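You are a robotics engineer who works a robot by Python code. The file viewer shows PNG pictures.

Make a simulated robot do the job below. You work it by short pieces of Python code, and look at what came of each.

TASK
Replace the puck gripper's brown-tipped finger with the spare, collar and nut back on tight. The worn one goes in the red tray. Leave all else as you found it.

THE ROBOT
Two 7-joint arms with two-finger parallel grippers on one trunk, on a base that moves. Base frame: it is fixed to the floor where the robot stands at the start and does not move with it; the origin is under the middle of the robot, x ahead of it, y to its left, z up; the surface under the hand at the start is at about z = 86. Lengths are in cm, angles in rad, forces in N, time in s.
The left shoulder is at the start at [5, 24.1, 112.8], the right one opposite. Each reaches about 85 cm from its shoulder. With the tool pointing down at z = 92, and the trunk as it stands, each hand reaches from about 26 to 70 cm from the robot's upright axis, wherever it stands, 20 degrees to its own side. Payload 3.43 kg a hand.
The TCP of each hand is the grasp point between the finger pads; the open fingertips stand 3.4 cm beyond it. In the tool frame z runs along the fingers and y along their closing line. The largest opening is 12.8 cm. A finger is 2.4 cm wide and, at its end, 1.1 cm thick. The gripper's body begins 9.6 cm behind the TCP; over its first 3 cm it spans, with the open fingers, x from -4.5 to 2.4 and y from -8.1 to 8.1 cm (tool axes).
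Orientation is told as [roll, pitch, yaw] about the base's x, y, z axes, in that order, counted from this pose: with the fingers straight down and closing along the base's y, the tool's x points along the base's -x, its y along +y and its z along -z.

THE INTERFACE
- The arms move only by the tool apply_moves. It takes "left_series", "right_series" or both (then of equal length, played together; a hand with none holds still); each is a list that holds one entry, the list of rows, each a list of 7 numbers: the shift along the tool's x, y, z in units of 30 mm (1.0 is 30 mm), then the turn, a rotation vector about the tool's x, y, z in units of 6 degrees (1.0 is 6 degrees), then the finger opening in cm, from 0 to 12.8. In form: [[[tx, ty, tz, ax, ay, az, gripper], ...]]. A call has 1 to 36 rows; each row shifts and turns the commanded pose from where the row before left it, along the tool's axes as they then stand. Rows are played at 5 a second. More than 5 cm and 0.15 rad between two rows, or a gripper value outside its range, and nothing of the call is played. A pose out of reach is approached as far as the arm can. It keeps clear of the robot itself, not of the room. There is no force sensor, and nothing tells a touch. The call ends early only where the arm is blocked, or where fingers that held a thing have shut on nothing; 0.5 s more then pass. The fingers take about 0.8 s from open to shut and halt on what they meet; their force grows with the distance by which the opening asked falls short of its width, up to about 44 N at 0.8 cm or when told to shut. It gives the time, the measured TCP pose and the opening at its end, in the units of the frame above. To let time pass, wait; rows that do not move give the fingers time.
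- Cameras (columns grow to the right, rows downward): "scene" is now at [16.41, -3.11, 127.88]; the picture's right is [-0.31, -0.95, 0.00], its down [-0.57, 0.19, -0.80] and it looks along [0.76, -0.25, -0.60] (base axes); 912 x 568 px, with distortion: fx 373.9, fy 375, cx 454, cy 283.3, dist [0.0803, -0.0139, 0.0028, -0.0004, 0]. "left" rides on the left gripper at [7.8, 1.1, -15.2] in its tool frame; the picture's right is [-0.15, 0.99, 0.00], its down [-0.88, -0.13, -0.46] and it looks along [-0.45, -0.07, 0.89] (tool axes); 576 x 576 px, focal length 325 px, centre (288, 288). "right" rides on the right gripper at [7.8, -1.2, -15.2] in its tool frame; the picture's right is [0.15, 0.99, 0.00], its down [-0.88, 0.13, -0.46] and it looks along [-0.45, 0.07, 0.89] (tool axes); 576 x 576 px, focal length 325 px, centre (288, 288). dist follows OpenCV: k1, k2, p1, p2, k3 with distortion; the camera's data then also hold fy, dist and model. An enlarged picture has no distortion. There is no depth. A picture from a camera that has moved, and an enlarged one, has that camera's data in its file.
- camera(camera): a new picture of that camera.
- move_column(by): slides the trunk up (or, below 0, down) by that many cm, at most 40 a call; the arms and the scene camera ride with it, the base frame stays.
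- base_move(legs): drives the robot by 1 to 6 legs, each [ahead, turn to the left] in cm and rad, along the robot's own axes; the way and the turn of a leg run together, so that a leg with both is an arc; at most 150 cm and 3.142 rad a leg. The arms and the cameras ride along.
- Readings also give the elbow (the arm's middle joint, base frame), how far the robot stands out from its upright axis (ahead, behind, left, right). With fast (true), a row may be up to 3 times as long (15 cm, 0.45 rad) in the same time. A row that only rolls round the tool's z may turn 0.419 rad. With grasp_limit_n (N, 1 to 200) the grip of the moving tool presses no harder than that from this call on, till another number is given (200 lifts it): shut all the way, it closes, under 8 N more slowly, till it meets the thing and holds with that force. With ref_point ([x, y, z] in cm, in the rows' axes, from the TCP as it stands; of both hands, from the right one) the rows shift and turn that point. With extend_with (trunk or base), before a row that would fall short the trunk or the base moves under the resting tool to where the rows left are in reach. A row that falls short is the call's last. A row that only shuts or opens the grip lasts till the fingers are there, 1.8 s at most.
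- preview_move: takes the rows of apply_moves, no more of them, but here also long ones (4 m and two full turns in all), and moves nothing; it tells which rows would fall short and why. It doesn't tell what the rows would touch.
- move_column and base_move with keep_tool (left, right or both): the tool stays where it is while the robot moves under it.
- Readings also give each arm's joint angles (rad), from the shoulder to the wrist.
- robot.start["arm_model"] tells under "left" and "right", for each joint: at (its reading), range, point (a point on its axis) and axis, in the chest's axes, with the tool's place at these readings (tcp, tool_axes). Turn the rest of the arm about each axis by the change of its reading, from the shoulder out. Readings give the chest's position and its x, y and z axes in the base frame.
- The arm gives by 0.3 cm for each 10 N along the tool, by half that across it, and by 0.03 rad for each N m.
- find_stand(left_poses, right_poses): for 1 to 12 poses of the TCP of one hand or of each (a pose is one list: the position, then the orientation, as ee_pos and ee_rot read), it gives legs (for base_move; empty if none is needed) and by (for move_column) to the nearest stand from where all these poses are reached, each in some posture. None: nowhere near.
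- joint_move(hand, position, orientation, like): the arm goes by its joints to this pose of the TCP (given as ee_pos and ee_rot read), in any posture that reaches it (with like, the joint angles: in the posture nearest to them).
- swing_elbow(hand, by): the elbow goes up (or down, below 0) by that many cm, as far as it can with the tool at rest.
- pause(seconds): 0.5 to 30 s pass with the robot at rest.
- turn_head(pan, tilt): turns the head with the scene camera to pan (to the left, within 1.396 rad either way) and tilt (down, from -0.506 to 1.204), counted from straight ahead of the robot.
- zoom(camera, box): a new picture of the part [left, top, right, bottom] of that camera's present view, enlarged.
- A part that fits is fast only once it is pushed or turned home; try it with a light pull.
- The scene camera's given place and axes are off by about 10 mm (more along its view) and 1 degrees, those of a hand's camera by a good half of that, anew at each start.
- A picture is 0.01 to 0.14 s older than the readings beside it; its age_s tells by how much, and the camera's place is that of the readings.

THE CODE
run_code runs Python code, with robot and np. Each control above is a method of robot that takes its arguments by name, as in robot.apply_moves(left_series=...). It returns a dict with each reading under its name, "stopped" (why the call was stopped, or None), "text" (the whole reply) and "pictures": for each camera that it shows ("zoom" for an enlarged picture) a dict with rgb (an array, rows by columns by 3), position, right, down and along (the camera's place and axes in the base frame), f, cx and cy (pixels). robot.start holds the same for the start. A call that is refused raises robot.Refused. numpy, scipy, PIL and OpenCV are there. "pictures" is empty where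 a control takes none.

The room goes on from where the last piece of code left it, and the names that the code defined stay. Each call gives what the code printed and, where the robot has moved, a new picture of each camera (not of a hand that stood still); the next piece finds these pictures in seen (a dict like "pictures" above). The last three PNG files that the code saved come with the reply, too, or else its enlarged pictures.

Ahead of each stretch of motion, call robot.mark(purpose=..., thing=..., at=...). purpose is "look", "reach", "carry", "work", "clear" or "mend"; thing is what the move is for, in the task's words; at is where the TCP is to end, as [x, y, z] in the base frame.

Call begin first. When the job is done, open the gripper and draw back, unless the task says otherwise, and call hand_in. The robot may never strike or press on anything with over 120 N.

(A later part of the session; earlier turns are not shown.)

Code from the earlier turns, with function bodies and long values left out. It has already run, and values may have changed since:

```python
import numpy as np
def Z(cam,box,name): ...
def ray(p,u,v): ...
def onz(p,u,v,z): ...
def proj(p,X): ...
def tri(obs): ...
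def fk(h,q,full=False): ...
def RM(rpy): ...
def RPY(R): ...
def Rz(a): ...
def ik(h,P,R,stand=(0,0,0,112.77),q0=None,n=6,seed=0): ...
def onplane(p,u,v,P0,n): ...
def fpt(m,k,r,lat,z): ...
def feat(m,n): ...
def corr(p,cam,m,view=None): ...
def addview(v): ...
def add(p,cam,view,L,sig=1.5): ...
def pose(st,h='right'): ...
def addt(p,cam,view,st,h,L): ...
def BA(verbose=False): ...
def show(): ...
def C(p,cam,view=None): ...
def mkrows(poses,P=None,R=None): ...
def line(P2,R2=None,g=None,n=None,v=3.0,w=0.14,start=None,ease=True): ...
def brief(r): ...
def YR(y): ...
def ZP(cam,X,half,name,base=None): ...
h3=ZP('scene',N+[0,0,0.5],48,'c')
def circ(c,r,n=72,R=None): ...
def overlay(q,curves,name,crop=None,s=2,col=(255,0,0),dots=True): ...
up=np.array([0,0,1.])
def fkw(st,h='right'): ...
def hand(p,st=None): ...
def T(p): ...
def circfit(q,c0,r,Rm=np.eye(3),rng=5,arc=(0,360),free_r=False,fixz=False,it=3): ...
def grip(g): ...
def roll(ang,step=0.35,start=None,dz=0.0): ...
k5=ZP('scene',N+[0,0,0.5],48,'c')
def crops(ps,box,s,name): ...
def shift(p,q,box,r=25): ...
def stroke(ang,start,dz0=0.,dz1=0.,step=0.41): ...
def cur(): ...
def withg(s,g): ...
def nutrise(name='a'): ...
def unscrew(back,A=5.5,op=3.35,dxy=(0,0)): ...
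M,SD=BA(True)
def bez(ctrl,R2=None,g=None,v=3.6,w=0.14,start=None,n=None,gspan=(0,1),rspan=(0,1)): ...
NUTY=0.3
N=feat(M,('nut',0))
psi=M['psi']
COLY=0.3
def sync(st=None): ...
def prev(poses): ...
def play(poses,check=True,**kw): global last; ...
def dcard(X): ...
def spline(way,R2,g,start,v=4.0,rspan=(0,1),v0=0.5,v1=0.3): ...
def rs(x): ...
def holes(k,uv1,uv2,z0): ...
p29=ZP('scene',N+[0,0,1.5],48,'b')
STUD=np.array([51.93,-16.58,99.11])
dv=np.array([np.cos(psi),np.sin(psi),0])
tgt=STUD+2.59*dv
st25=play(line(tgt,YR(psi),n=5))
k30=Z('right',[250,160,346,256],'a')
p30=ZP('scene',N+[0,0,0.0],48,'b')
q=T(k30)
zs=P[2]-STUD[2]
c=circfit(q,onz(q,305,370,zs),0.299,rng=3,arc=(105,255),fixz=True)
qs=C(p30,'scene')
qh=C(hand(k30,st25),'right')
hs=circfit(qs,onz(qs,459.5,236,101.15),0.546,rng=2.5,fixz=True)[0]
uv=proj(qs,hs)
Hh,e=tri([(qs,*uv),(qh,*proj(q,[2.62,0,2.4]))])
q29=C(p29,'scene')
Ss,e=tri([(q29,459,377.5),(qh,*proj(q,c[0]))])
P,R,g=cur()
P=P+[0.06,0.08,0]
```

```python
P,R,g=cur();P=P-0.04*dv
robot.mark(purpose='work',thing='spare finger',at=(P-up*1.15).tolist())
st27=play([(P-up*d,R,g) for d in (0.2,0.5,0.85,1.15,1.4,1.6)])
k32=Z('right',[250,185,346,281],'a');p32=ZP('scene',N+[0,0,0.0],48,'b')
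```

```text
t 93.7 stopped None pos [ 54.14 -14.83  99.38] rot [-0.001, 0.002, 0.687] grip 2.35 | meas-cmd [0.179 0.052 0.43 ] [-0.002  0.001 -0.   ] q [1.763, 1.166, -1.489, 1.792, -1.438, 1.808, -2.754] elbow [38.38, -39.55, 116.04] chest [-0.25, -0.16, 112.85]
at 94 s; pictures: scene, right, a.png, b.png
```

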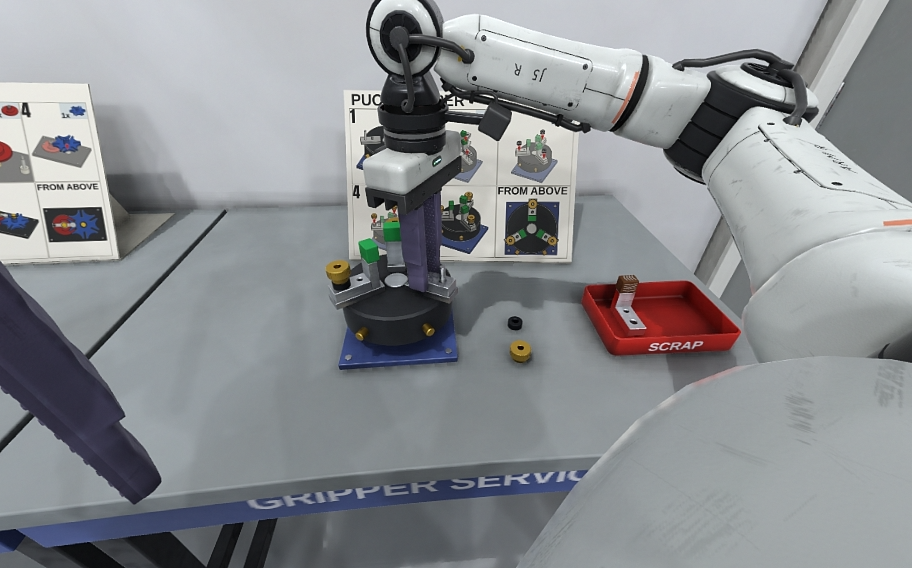

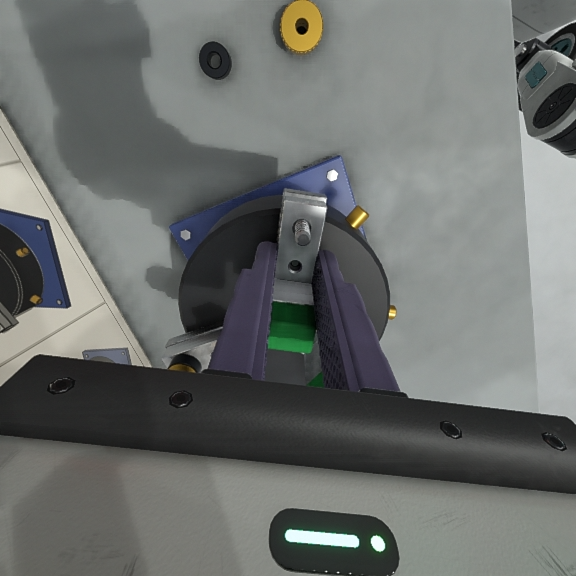

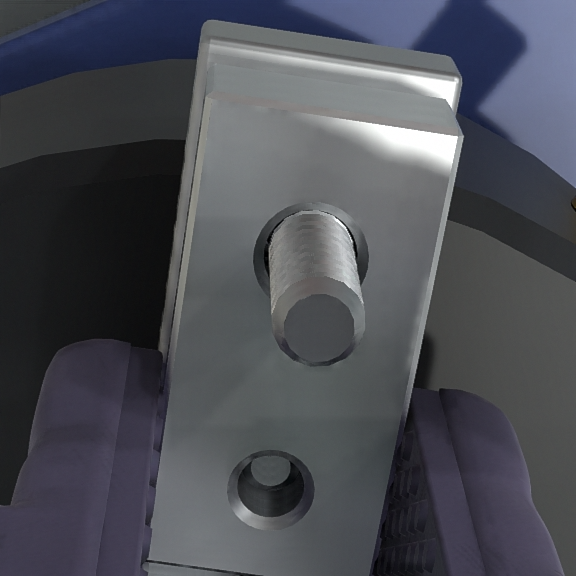

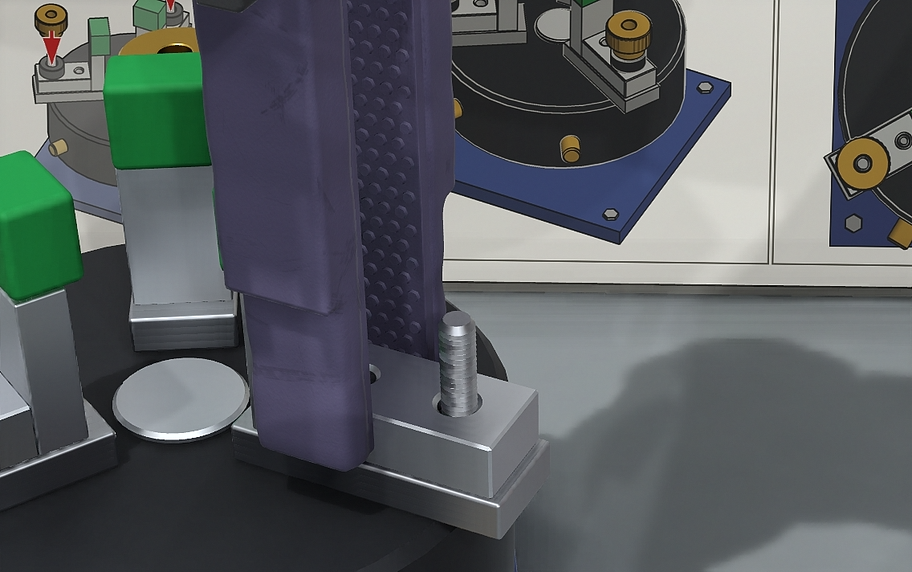

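```python
kk=Z('right',[166,12,262,108],'a');q=C(hand(kk,st27),'right')
cc=circfit(q,onz(q,294,291,87.08),1.1,rng=8,fixz=True);print('collar',cc)
P,R,g=cur()
robot.mark(purpose='clear',thing='spare finger',at=(P+up*4.8-3.2*dv).tolist())
st=play([(P+up*0.35,R,0.),(P+up*0.35,R,3.8)])
k33=Z('right',[250,185,346,281],'a')
P,R,g=cur();CT=np.array([50.28,-27.55,89.74])
robot.mark(purpose='reach',thing='collar',at=CT.tolist())
ps=spline([P+up*3.0-0.6*dv,P+up*4.6-3.2*dv,[50.5,-22.5,101.8],CT+[0,0.3,5.5],CT+up*2,CT],YR(COLY),3.8,cur(),v=3.0,v0=0.8,v1=0.4,rspan=(0.3,.8))
for x in ps: print(x[0])
st28=play(ps)
k34=Z('right',[242,200,338,296],'b');p34=ZP('scene',N+[0,0,0.0],48,'c')
```

```text
collar (array([ 50.348, -27.462,  87.08 ]), 1.1, 0.665796610376544)
t 94.6 stopped None pos [ 54.1  -14.87  99.45] rot [-0.001, 0.002, 0.687] grip 3.86 | meas-cmd [0.139 0.012 0.15 ] [-0.002  0.001 -0.   ] q [1.763, 1.164, -1.487, 1.791, -1.438, 1.808, -2.752] elbow [38.34, -39.15, 115.73] chest [-0.2, -0.17, 112.83]
[ 53.933 -14.905 100.072]
[ 53.636 -15.149 101.862]
[ 51.931 -16.359 103.724]
[ 50.941 -18.943 103.469]
[ 50.576 -21.582 102.337]
[ 50.415 -23.928 100.659]
[ 50.326 -25.822  98.474]
[ 50.282 -27.108  95.891]
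[ 50.28  -27.487  93.216]
[ 50.28  -27.55   91.286]
[ 50.28  -27.55   90.126]
[ 50.28 -27.55  89.74]
t 97.4 stopped None pos [ 50.18 -27.7   89.87] rot [0.003, 0.001, 0.301] grip 3.86 | meas-cmd [-0.1  -0.15  0.13] [0.003 0.002 0.001] q [1.574, 1.607, -1.555, 1.984, -1.56, 1.588, -2.635] elbow [28.01, -48.17, 112.81] chest [-0.2, -0.17, 112.84]
at 97 s; pictures: scene, right, a.png, b.png, c.png
```

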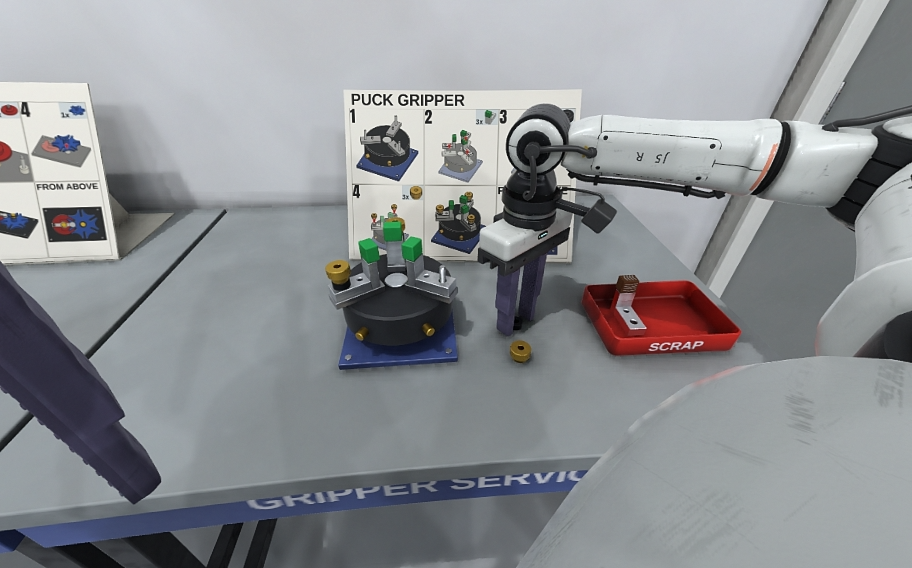

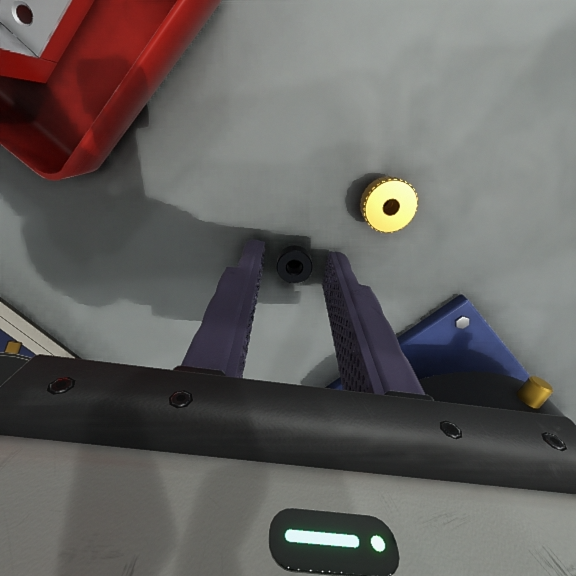

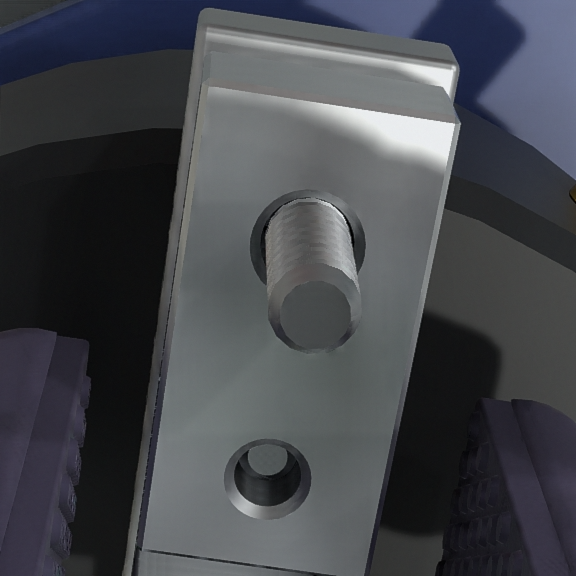

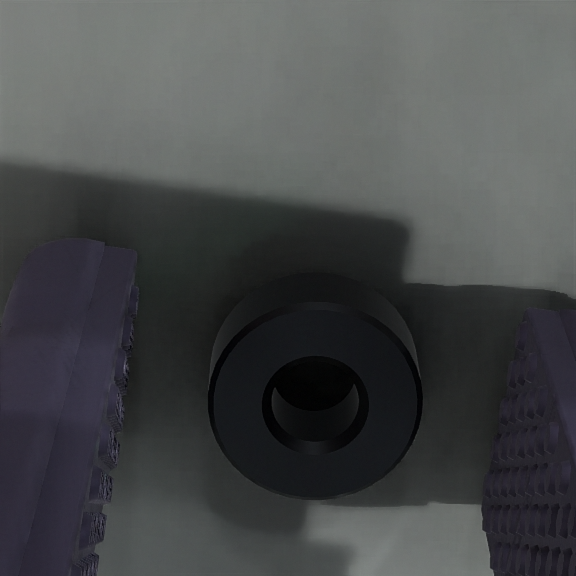

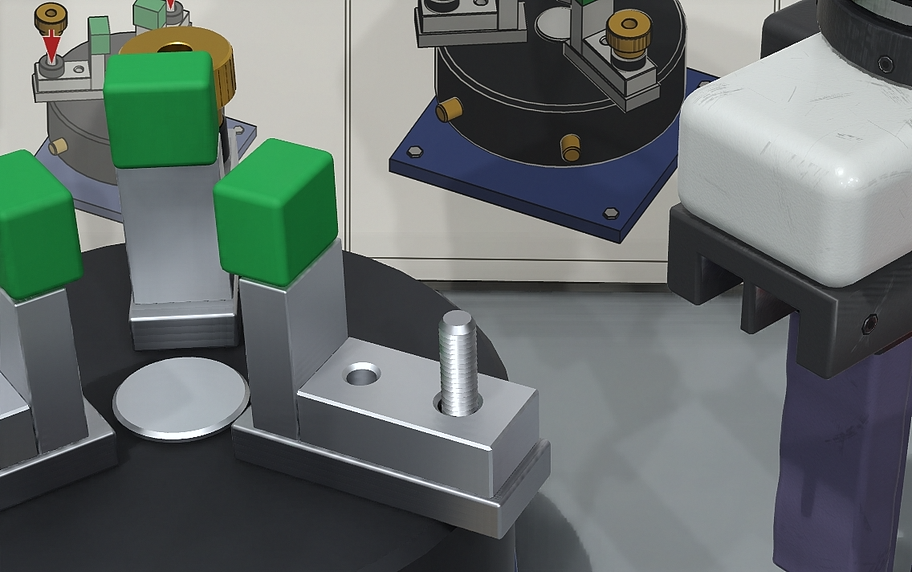

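```python
st29=play(grip(0.0))
k35=Z('right',[242,200,338,296],'a')
STUD=np.array([51.96,-16.57,99.11])
robot.mark(purpose='carry',thing='collar',at=[52.0,-16.55,100.55])
P,R,g=cur();A=STUD+0.04*dv;A[2]=103.3
ps=spline([P+up*4,[50.4,-25.8,98.5],[51.2,-20.5,103.6],A+[0,-0.2,1.0],A],YR(psi),0.,cur(),v=3.2,v0=0.7,v1=0.4,rspan=(0.1,.75))
for x in ps: print(x[0])
st30=play(ps)
k36=Z('right',[242,200,338,296],'b');p36=ZP('scene',N+[0,0,0.0],48,'c')
```

```text
t 98.4 stopped None pos [ 50.19 -27.7   89.88] rot [0.003, 0.0, 0.301] grip 2.07 | meas-cmd [-0.09 -0.15  0.14] [0.003 0.001 0.001] q [1.573, 1.607, -1.553, 1.984, -1.56, 1.588, -2.635] elbow [28.2, -47.73, 112.87] chest [-0.2, -0.17, 112.84]
[ 50.28  -27.55   90.355]
[ 50.28  -27.55   91.937]
[ 50.284 -27.488  94.482]
[ 50.344 -26.549  97.121]
[ 50.469 -25.139  99.549]
[ 50.724 -23.348 101.696]
[ 51.093 -21.118 103.349]
[ 51.564 -18.801 104.   ]
[ 51.94  -17.105 104.269]
[ 51.991 -16.569 103.651]
[ 51.991 -16.545 103.3  ]
t 100.9 stopped None pos [ 51.98 -16.74 103.53] rot [0.0, -0.004, 0.687] grip 2.07 | meas-cmd [-0.011 -0.195  0.23 ] [ 0.003 -0.003 -0.   ] q [1.866, 1.215, -1.464, 1.833, -1.365, 1.908, -2.738] elbow [37.4, -40.89, 116.47] chest [-0.23, -0.27, 112.68]
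at 101 s; pictures: scene, right, a.png, b.png, c.png
```

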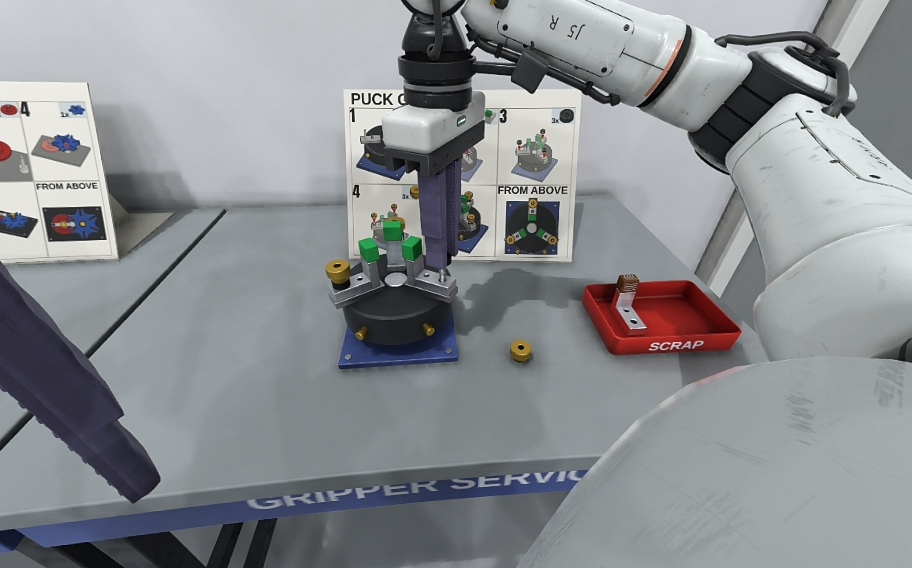

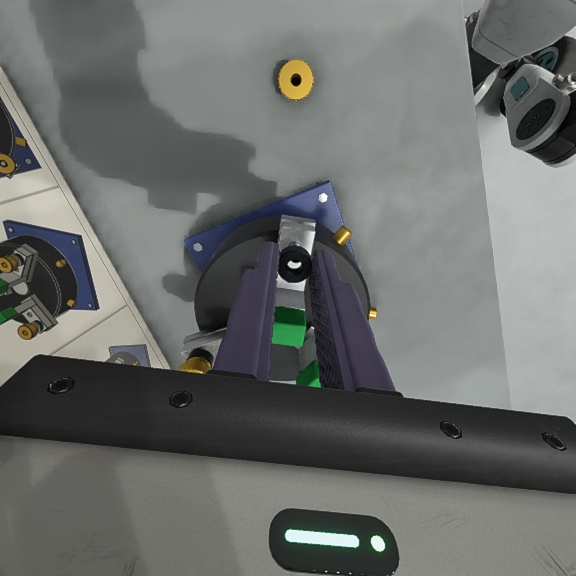

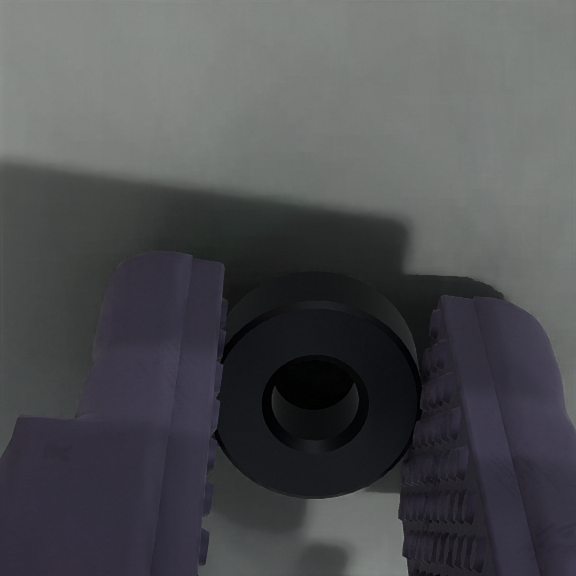

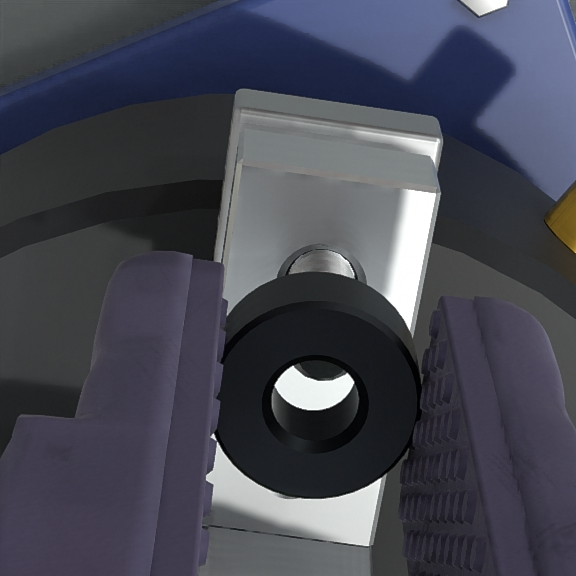

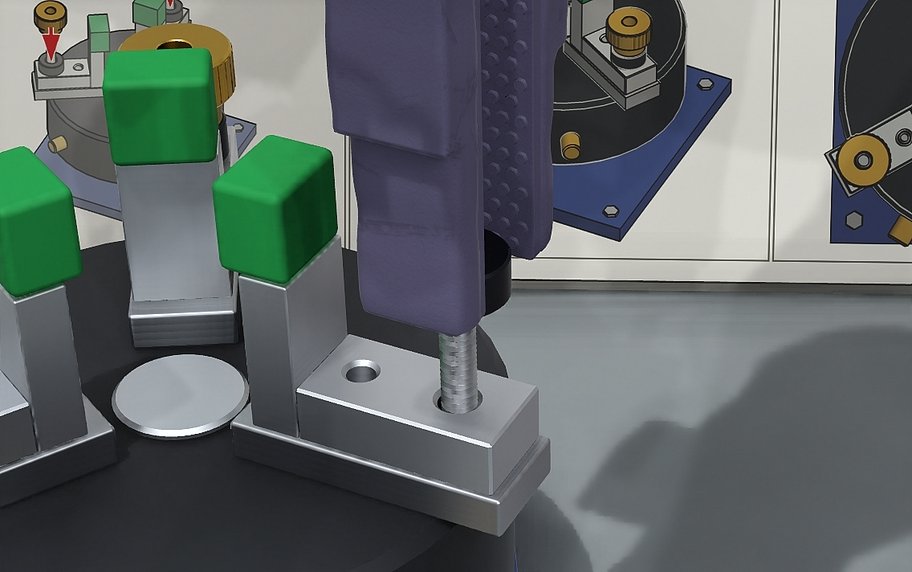

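```python
P,R=pose(st30);q=T(k36)
col=circfit(q,onz(q,316,402,2.76),0.55,rng=3,fixz=True,free_r=True);print('collar',col)
print(circfit(q,col[0]+[0,0,.06],1.1,rng=3,arc=(120,240),fixz=True))
zs=P[2]-STUD[2]
print('stud chamfer rim',circfit(q,onz(q,323,346,zs+0.15),0.4,rng=3,arc=(130,235),fixz=True))
zb=P[2]-M['zt']
print('finger hole',circfit(q,onz(q,322,288,zb),0.546,rng=3,arc=(-60,60),fixz=True))
print('end',onz(q,238,157,zb),onz(q,441,190,zb))
print('model',R.T@(STUD-P))
qs=C(p36,'scene');Cw=P+R@col[0]
overlay(qs,[circ(Cw,1.1),circ(Cw-up,1.1)]+[circ([Cw[0],Cw[1],z],.4,36) for z in (96.85,98)],'a',(380,200,540,440),4)
overlay(q,[circ([col[0][0],col[0][1],z],.4,36) for z in (zs+.15,zb)],'b',(230,220,410,460),4)
```

```text
collar (array([ 0.027, -0.007,  2.76 ]), 0.5445766642928709, 0.2225023350823506)
(array([ 0.036, -0.01 ,  2.82 ]), 1.1, 0.23376001324009116)
stud chamfer rim (array([-0.038,  0.122,  4.57 ]), 0.4, 0.22038041411629358)
finger hole (array([-0.104,  0.135,  6.696]), 0.546, 0.23604745407580435)
end [ 1.332 -1.073  6.696] [1.29  1.336 6.696]
model [-0.075  0.144  4.42 ]
at 101 s; pictures: a.png, b.png
```

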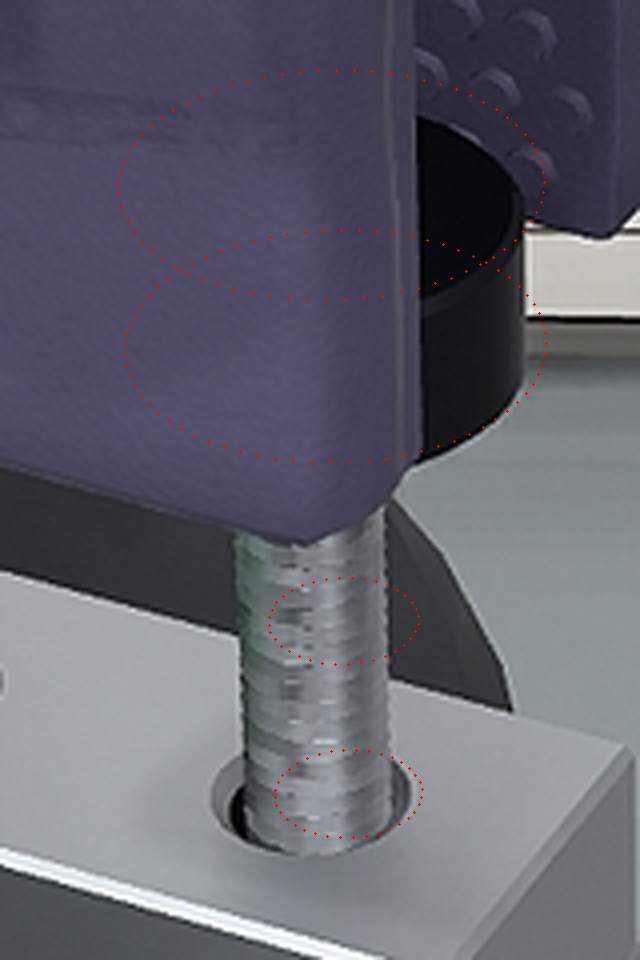

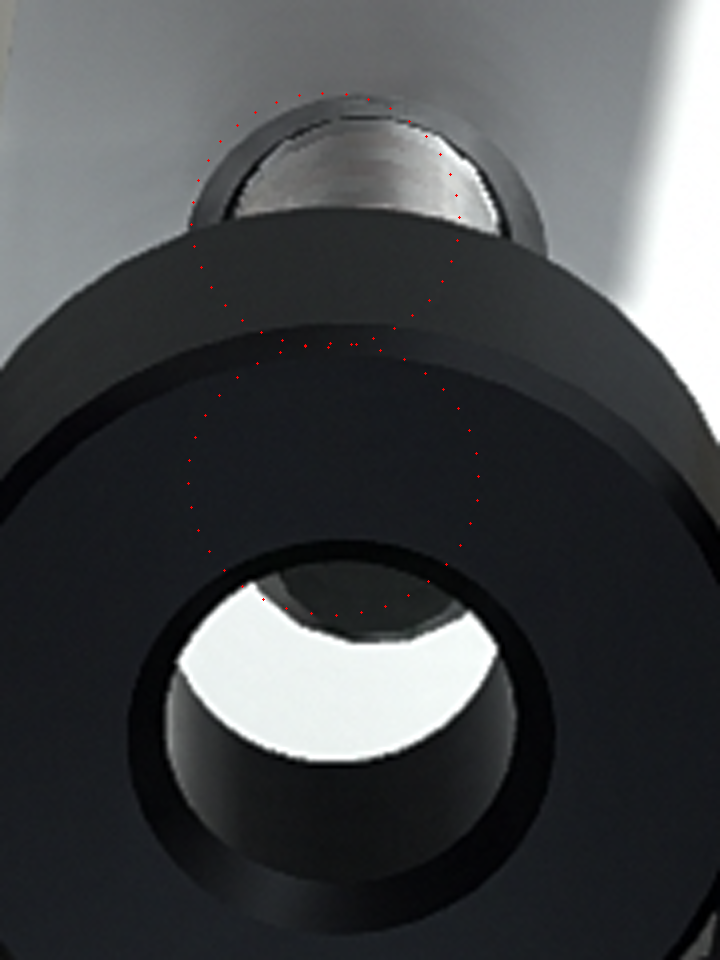

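```python
P,R,g=cur();P=P+[-0.06,0.11,0]
st31=play([(P-up*d,R,g) for d in (0.1,0.35,0.7,1.1,1.6,2.2,2.65,2.9)])
k37=Z('right',[242,200,338,296],'a');p37=ZP('scene',N+[0,0,0.0],48,'b');kk=Z('right',[250,28,346,124],'c')
```

```text
t 102.8 stopped None pos [ 52.02 -16.7  100.75] rot [-0.001, -0.005, 0.687] grip 2.07 | meas-cmd [ 0.089 -0.265  0.35 ] [ 0.002 -0.004 -0.   ] q [1.808, 1.237, -1.48, 1.874, -1.4, 1.843, -2.733] elbow [37.14, -41.29, 115.69] chest [-0.28, -0.26, 112.69]
at 103 s; pictures: scene, right, a.png, b.png, c.png
```

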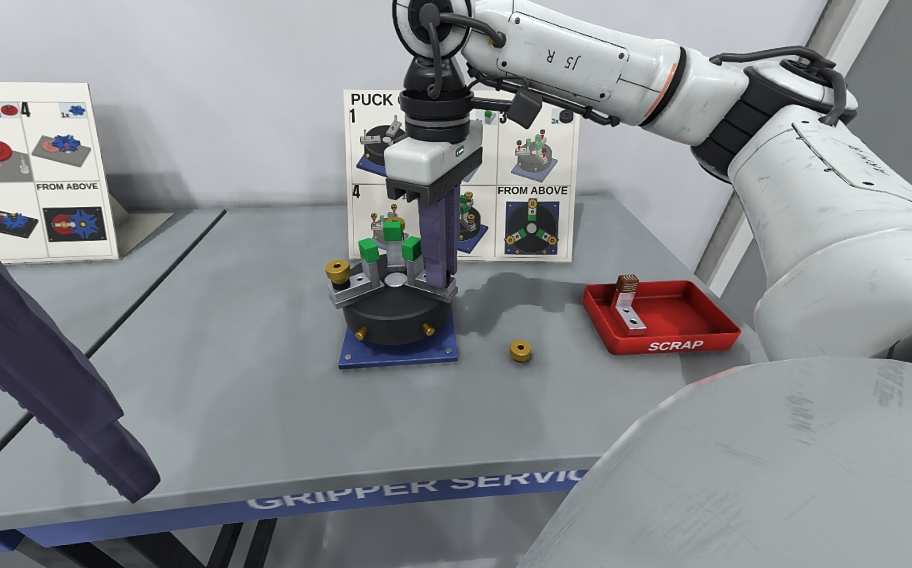

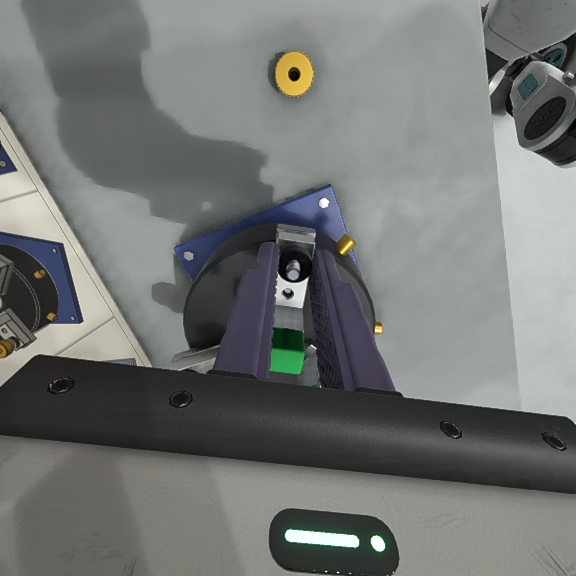

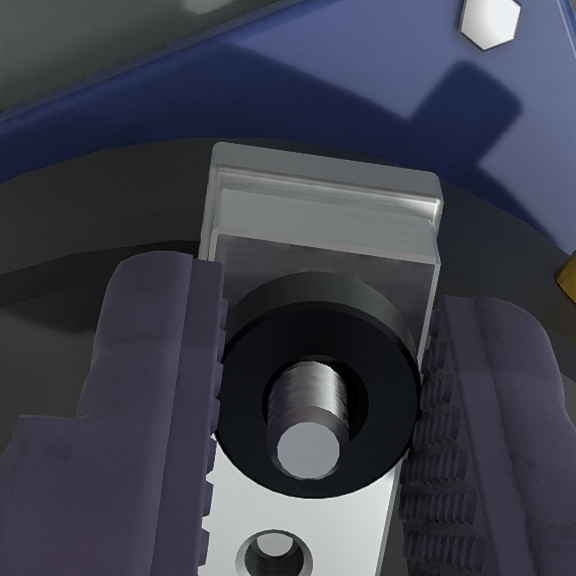

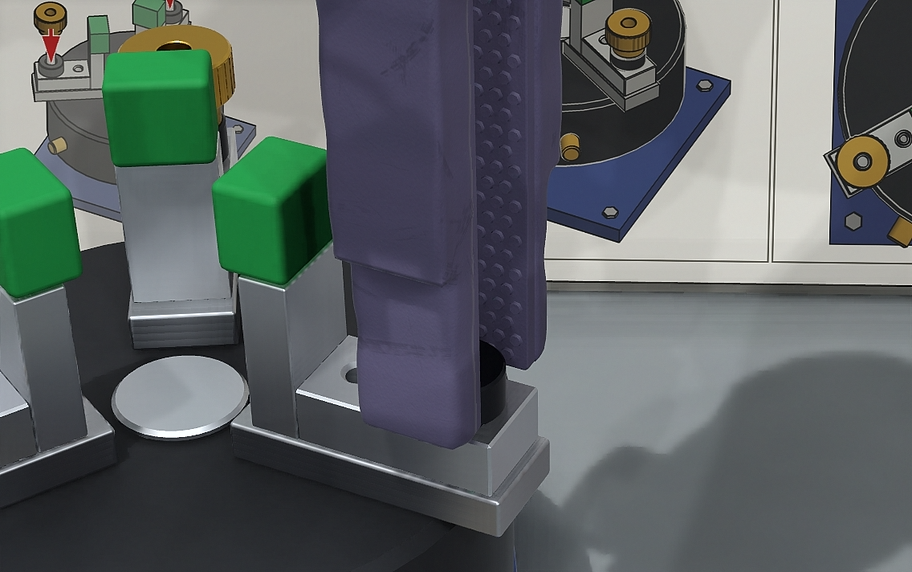

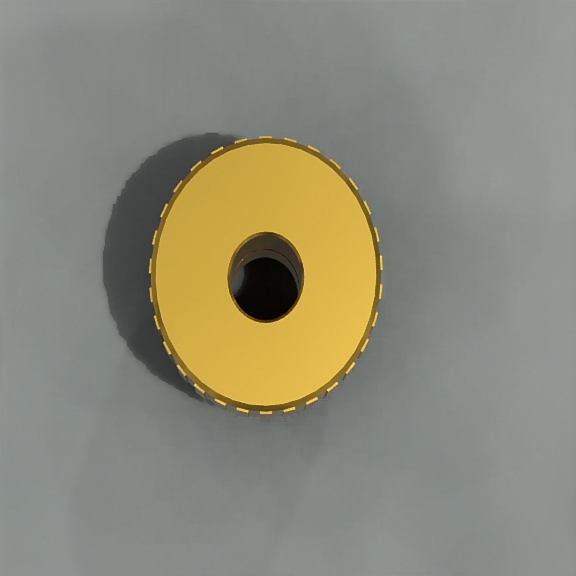

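```python
P,R,g=cur();P=P+R@[0.04,-0.08,0.12]
robot.mark(purpose='clear',thing='collar',at=(P+up*4).tolist())
st32=play([(P,R,0.),(P,R,3.8)])
k38=Z('right',[242,200,338,296],'a')
NT=np.array([44.55,-24.65,90.05])
robot.mark(purpose='reach',thing='nut',at=NT.tolist())
ps=spline([P+up*1.5-0.6*dv,P+up*2.2-3.5*dv,[46.3,-22.6,100],NT+[0.2,0.2,5],NT+up*2,NT],YR(NUTY),4.4,cur(),v=3.0,v0=0.8,v1=0.4,rspan=(0.3,.8))
for x in ps: print(x[0])
st33=play(ps)
k39=Z('right',[242,218,338,314],'b');p39=ZP('scene',N+[0,0,0.0],48,'c')
```

```text
t 103.8 stopped None pos [ 52.09 -16.57 100.32] rot [-0.001, -0.004, 0.687] grip 3.78 | meas-cmd [ 0.139 -0.048  0.04 ] [ 0.002 -0.004 -0.   ] q [1.803, 1.241, -1.484, 1.878, -1.405, 1.836, -2.735] elbow [36.86, -41.35, 115.8] chest [-0.24, -0.26, 112.67]
[ 51.813 -16.635 101.048]
[ 50.75  -17.473 102.183]
[ 48.613 -19.454 102.35 ]
[ 47.043 -21.584 101.056]
[ 45.783 -23.233  98.97 ]
[ 44.956 -24.22   96.313]
[ 44.614 -24.587  93.601]
[ 44.55 -24.65  91.63]
[ 44.55  -24.65   90.445]
[ 44.55 -24.65  90.05]
t 106.2 stopped None pos [ 44.63 -24.8   90.15] rot [0.004, -0.002, 0.297] grip 4.46 | meas-cmd [ 0.08 -0.15  0.1 ] [ 0.004 -0.001 -0.003] q [1.607, 1.667, -1.571, 2.224, -1.55, 1.599, -2.452] elbow [26.43, -48.55, 112.49] chest [-0.23, -0.27, 112.68]
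at 106 s; pictures: scene, right, a.png, b.png, c.png
```

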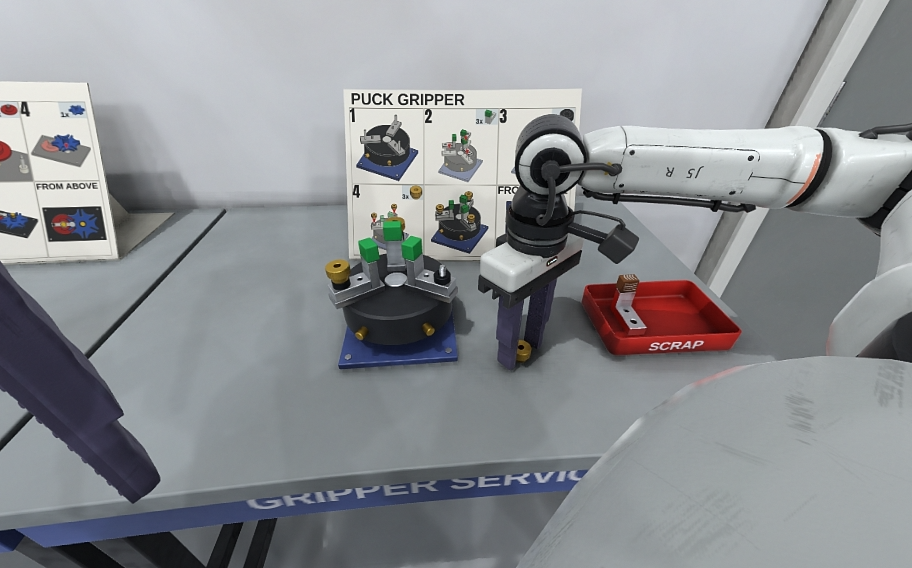

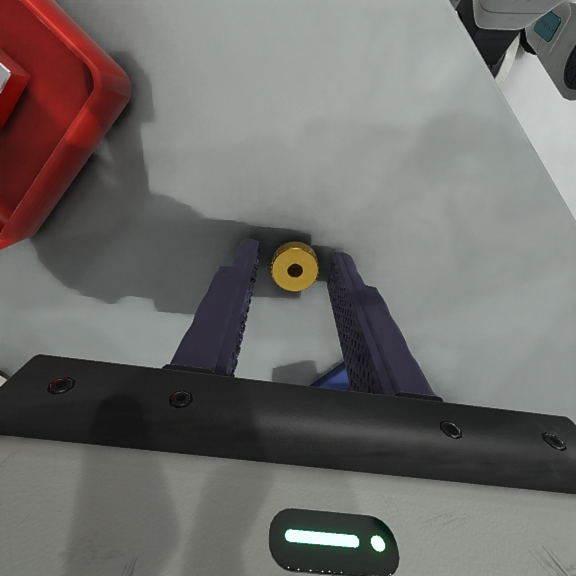

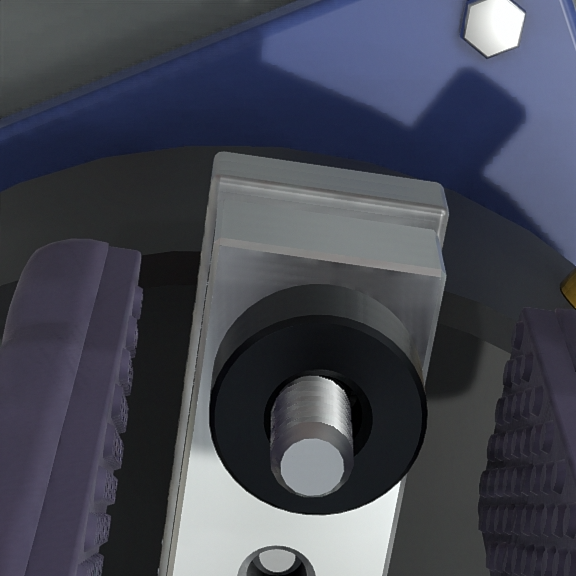

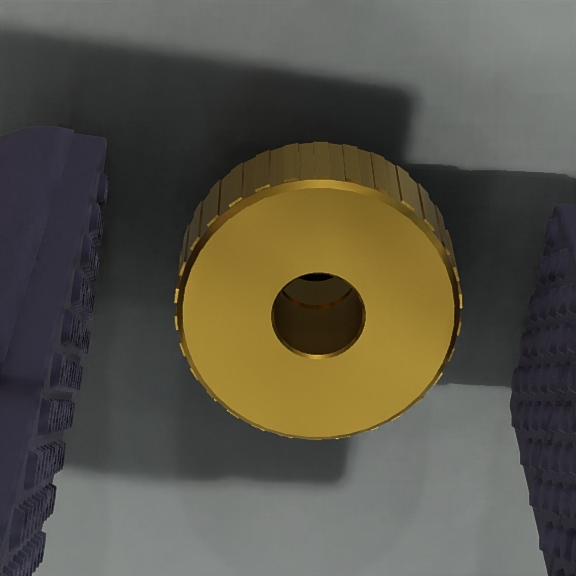

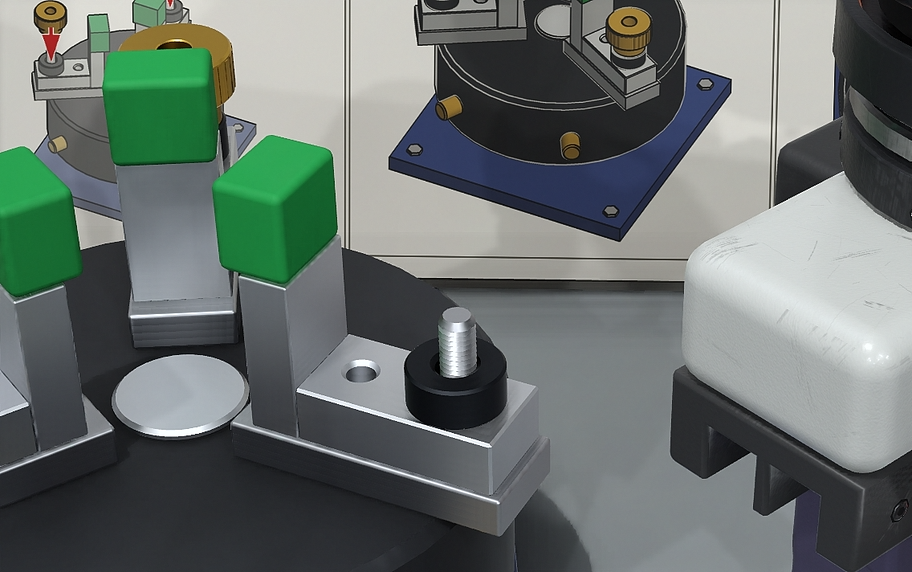

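```python
def nutin(k,uv=(316,322),z=2.05):
    q=T(k);a=circfit(q,onz(q,*uv,z),0.444,rng=8,fixz=True);b=circfit(q,a[0]+[0,0,.04],1.4,rng=4,arc=(115,245),fixz=True);print('nut in tool',a,b);return a[0]
c=nutin(k39,(318,314))
P,R,g=cur();P=P+R@[c[0],c[1],0]
st34=play([(P,R,3.6),(P,R,0.)])
k40=Z('right',[242,218,338,314],'a');c=nutin(k40)
```

```text
nut in tool (array([ 0.149, -0.007,  2.05 ]), 0.444, 0.7552365783361152) (array([ 0.158, -0.037,  2.09 ]), 1.4, 0.5967567971323153)
t 107.1 stopped None pos [ 44.5  -24.78  90.19] rot [0.004, -0.002, 0.297] grip 2.69 | meas-cmd [ 0.09  -0.079  0.14 ] [ 0.004 -0.001 -0.003] q [1.606, 1.672, -1.569, 2.229, -1.55, 1.599, -2.452] elbow [26.3, -48.83, 112.76] chest [-0.22, -0.26, 112.68]
nut in tool (array([0.005, 0.006, 2.05 ]), 0.444, 1.104548498249178) (array([0.034, 0.006, 2.09 ]), 1.4, 0.5734170176164632)
at 107 s; pictures: scene, right, a.png
```

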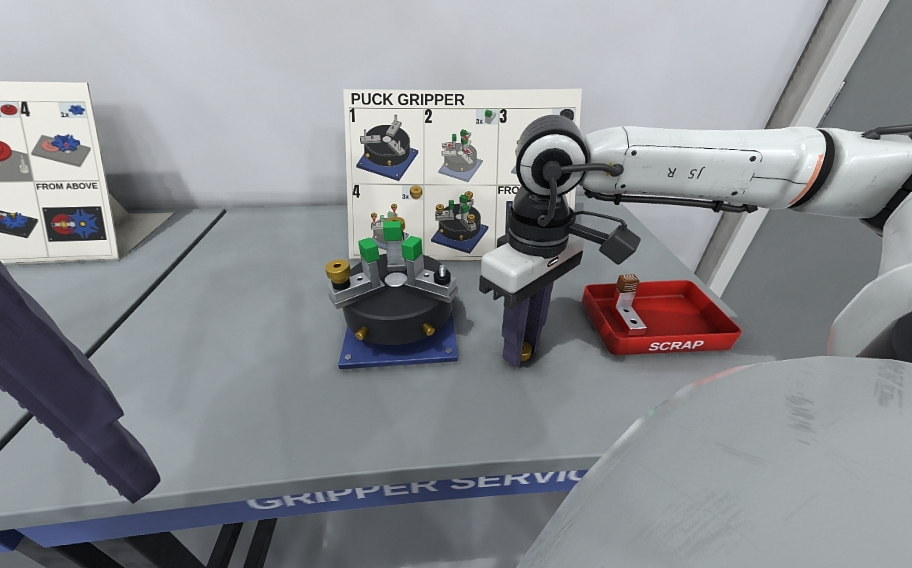

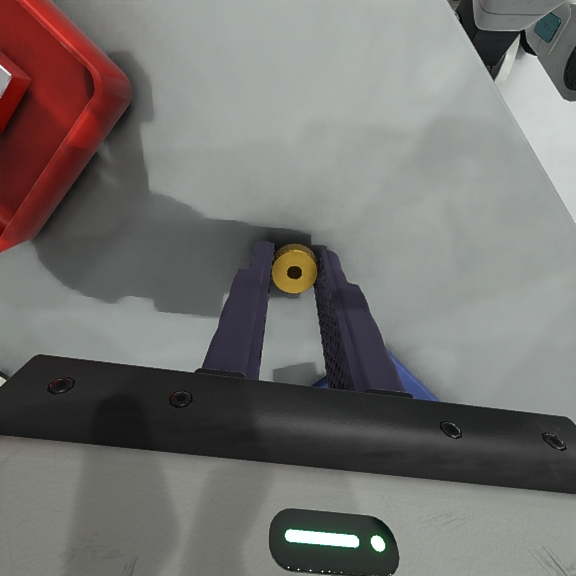

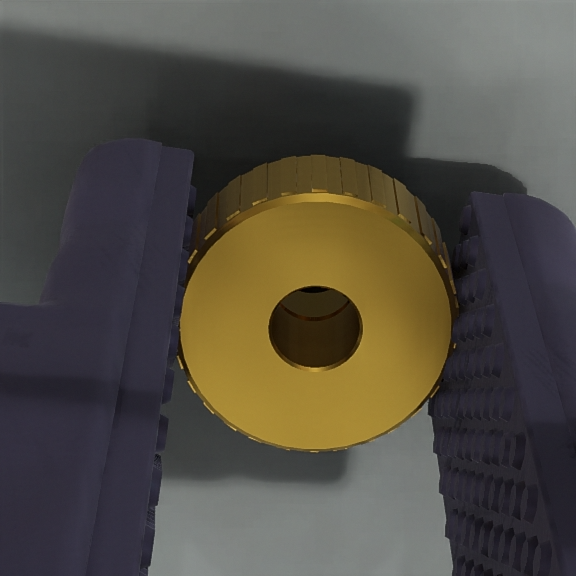

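```python
robot.mark(purpose='carry',thing='nut',at=[51.96,-16.57,102.4])
P,R,g=cur();A=np.array([51.92,-16.5,103.55])
ps=spline([P+up*4,[45.6,-23.4,98.5],[49,-19.3,103.4],A+[-0.2,-0.2,1.0],A],YR(psi),0.,cur(),v=3.2,v0=0.7,v1=0.4,rspan=(0.1,.75))
for x in ps: print(x[0])
st35=play(ps)
k41=Z('right',[242,200,338,296],'b');p41=ZP('scene',N+[0,0,0.0],48,'c')
```

```text
[ 44.41  -24.701  90.743]
[ 44.41  -24.701  92.525]
[ 44.555 -24.545  95.375]
[ 45.486 -23.528  98.217]
[ 46.704 -22.046 100.729]
[ 48.235 -20.162 102.754]
[ 49.957 -18.348 103.926]
[ 51.349 -17.051 104.473]
[ 51.882 -16.539 103.942]
[ 51.92 -16.5  103.55]
t 109.5 stopped None pos [ 52.1  -16.55 103.65] rot [0.002, -0.003, 0.684] grip 2.69 | meas-cmd [ 0.18 -0.05  0.1 ] [ 0.003 -0.001 -0.003] q [1.852, 1.206, -1.443, 1.829, -1.363, 1.916, -2.73] elbow [37.44, -40.35, 116.75] chest [-0.22, -0.27, 112.71]
at 110 s; pictures: scene, right, b.png, c.png
```

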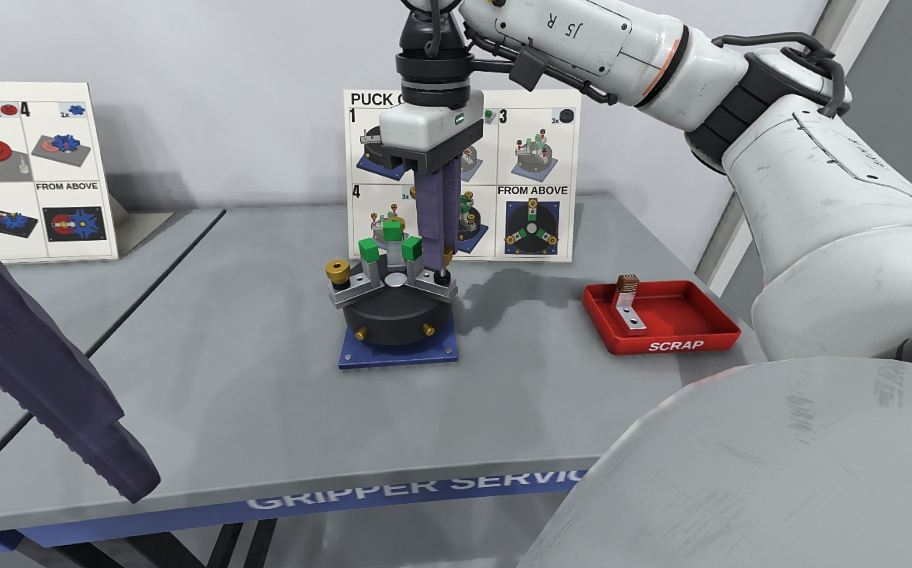

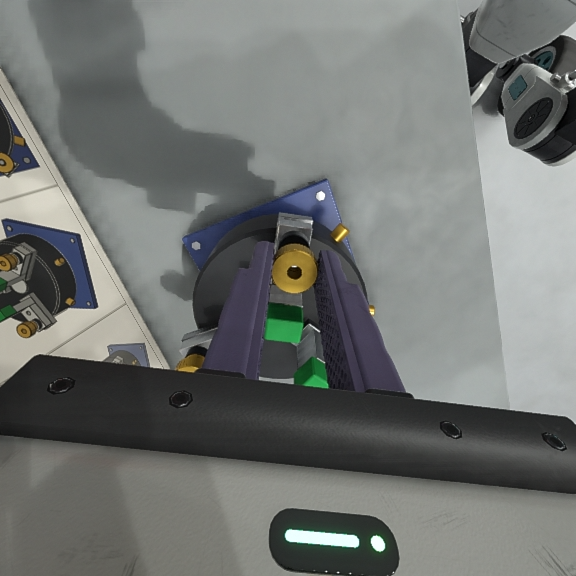

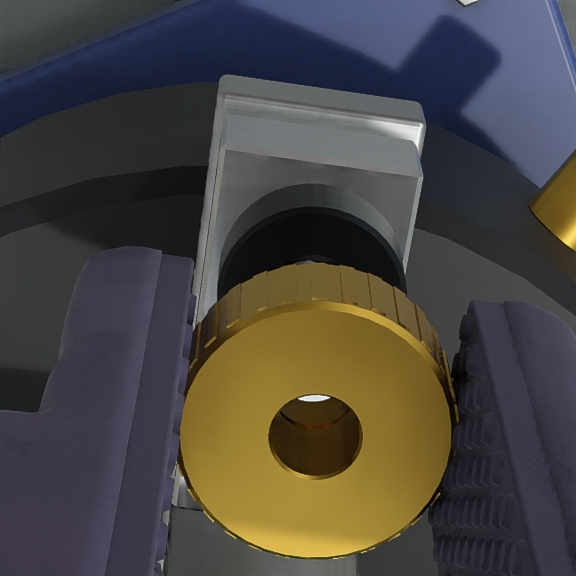

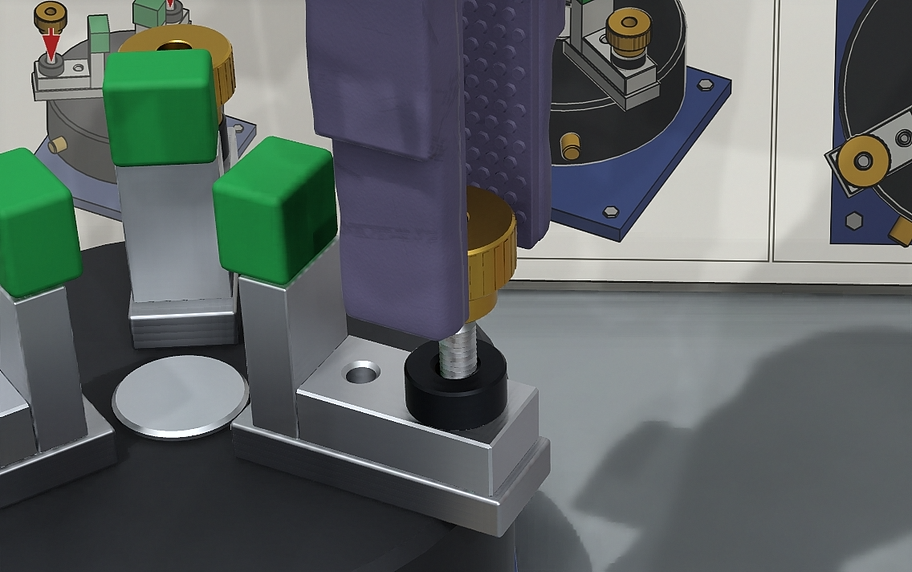

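```python
P,R=pose(st35);q=T(k41);zb=P[2]-M['zt']
e1,e2=onz(q,219,143,zb),onz(q,423,177,zb);print(e1,e2,(e1+e2)/2-[1.355,0.01,0])
sh=shift(k36,k41,(225,80,450,140),r=30);print(sh)
a=onz(T(k36),338,105,pose(st30)[0][2]-94.5);b=onz(q,338+sh[0],105+sh[1],P[2]-94.5);print(b-a+[-0.04,0.122,0])
print('model',R.T@(STUD-P))
qs=C(p41,'scene');S_=onz(C(p39,'scene'),456,314.5,99.11);print(S_)
overlay(qs,[circ(S_+up*.47,1.0),circ(S_+up*1.27,1.4),circ(S_+up*2.43,1.4),circ(S_-up*.8,.4,36)],'a',(380,170,540,410),4)
```

```text
[ 1.43  -1.313  6.816] [1.379 1.113 6.816] [ 0.049 -0.11   6.816]
[-16.683 -14.655   0.918]
[ 0.084 -0.11   0.12 ]
model [0.135 0.064 4.54 ]
[ 51.966 -16.56   99.11 ]
at 110 s; pictures: a.png
```

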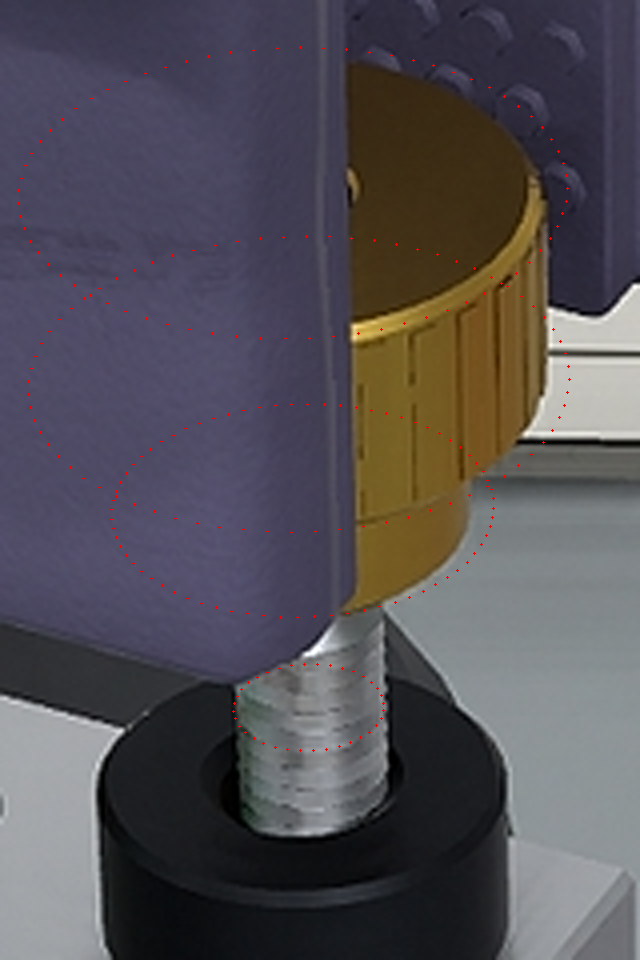

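```python
P,R,g=cur();P=P+[0.0,-0.13,0]
st36=play([(P-up*d,R,g) for d in (0.08,0.25,0.5,0.8,1.1,1.4)])
k42=Z('right',[242,218,338,314],'b');p42=ZP('scene',N+[0,0,0.0],48,'c')
def nutz(p,z0=None):
    # nut rise above its original tight height, from the scene picture, registered on the fixture
    s0=shift(h3,p,(100,360,260,470),r=45);s1=shift(k5,p,(490,300,535,378),r=70)
    return (-(s1[1]-4.733)+s0[1])/39.5,(s1[0]-0.683-s0[0])/48.5,s0[2],s1[2]
print(nutz(p42))
```

```text
t 111.0 stopped None pos [ 51.97 -16.63 102.54] rot [0.003, -0.002, 0.682] grip 2.69 | meas-cmd [0.05 0.   0.39] [ 0.004  0.    -0.005] q [1.827, 1.223, -1.449, 1.848, -1.379, 1.89, -2.733] elbow [36.9, -41.03, 116.28] chest [-0.26, -0.25, 112.72]
(0.4986294890174382, -0.032609948029914466, 0.9385284781455994, 0.8611100316047668)
at 111 s; pictures: scene, right, b.png, c.png
```

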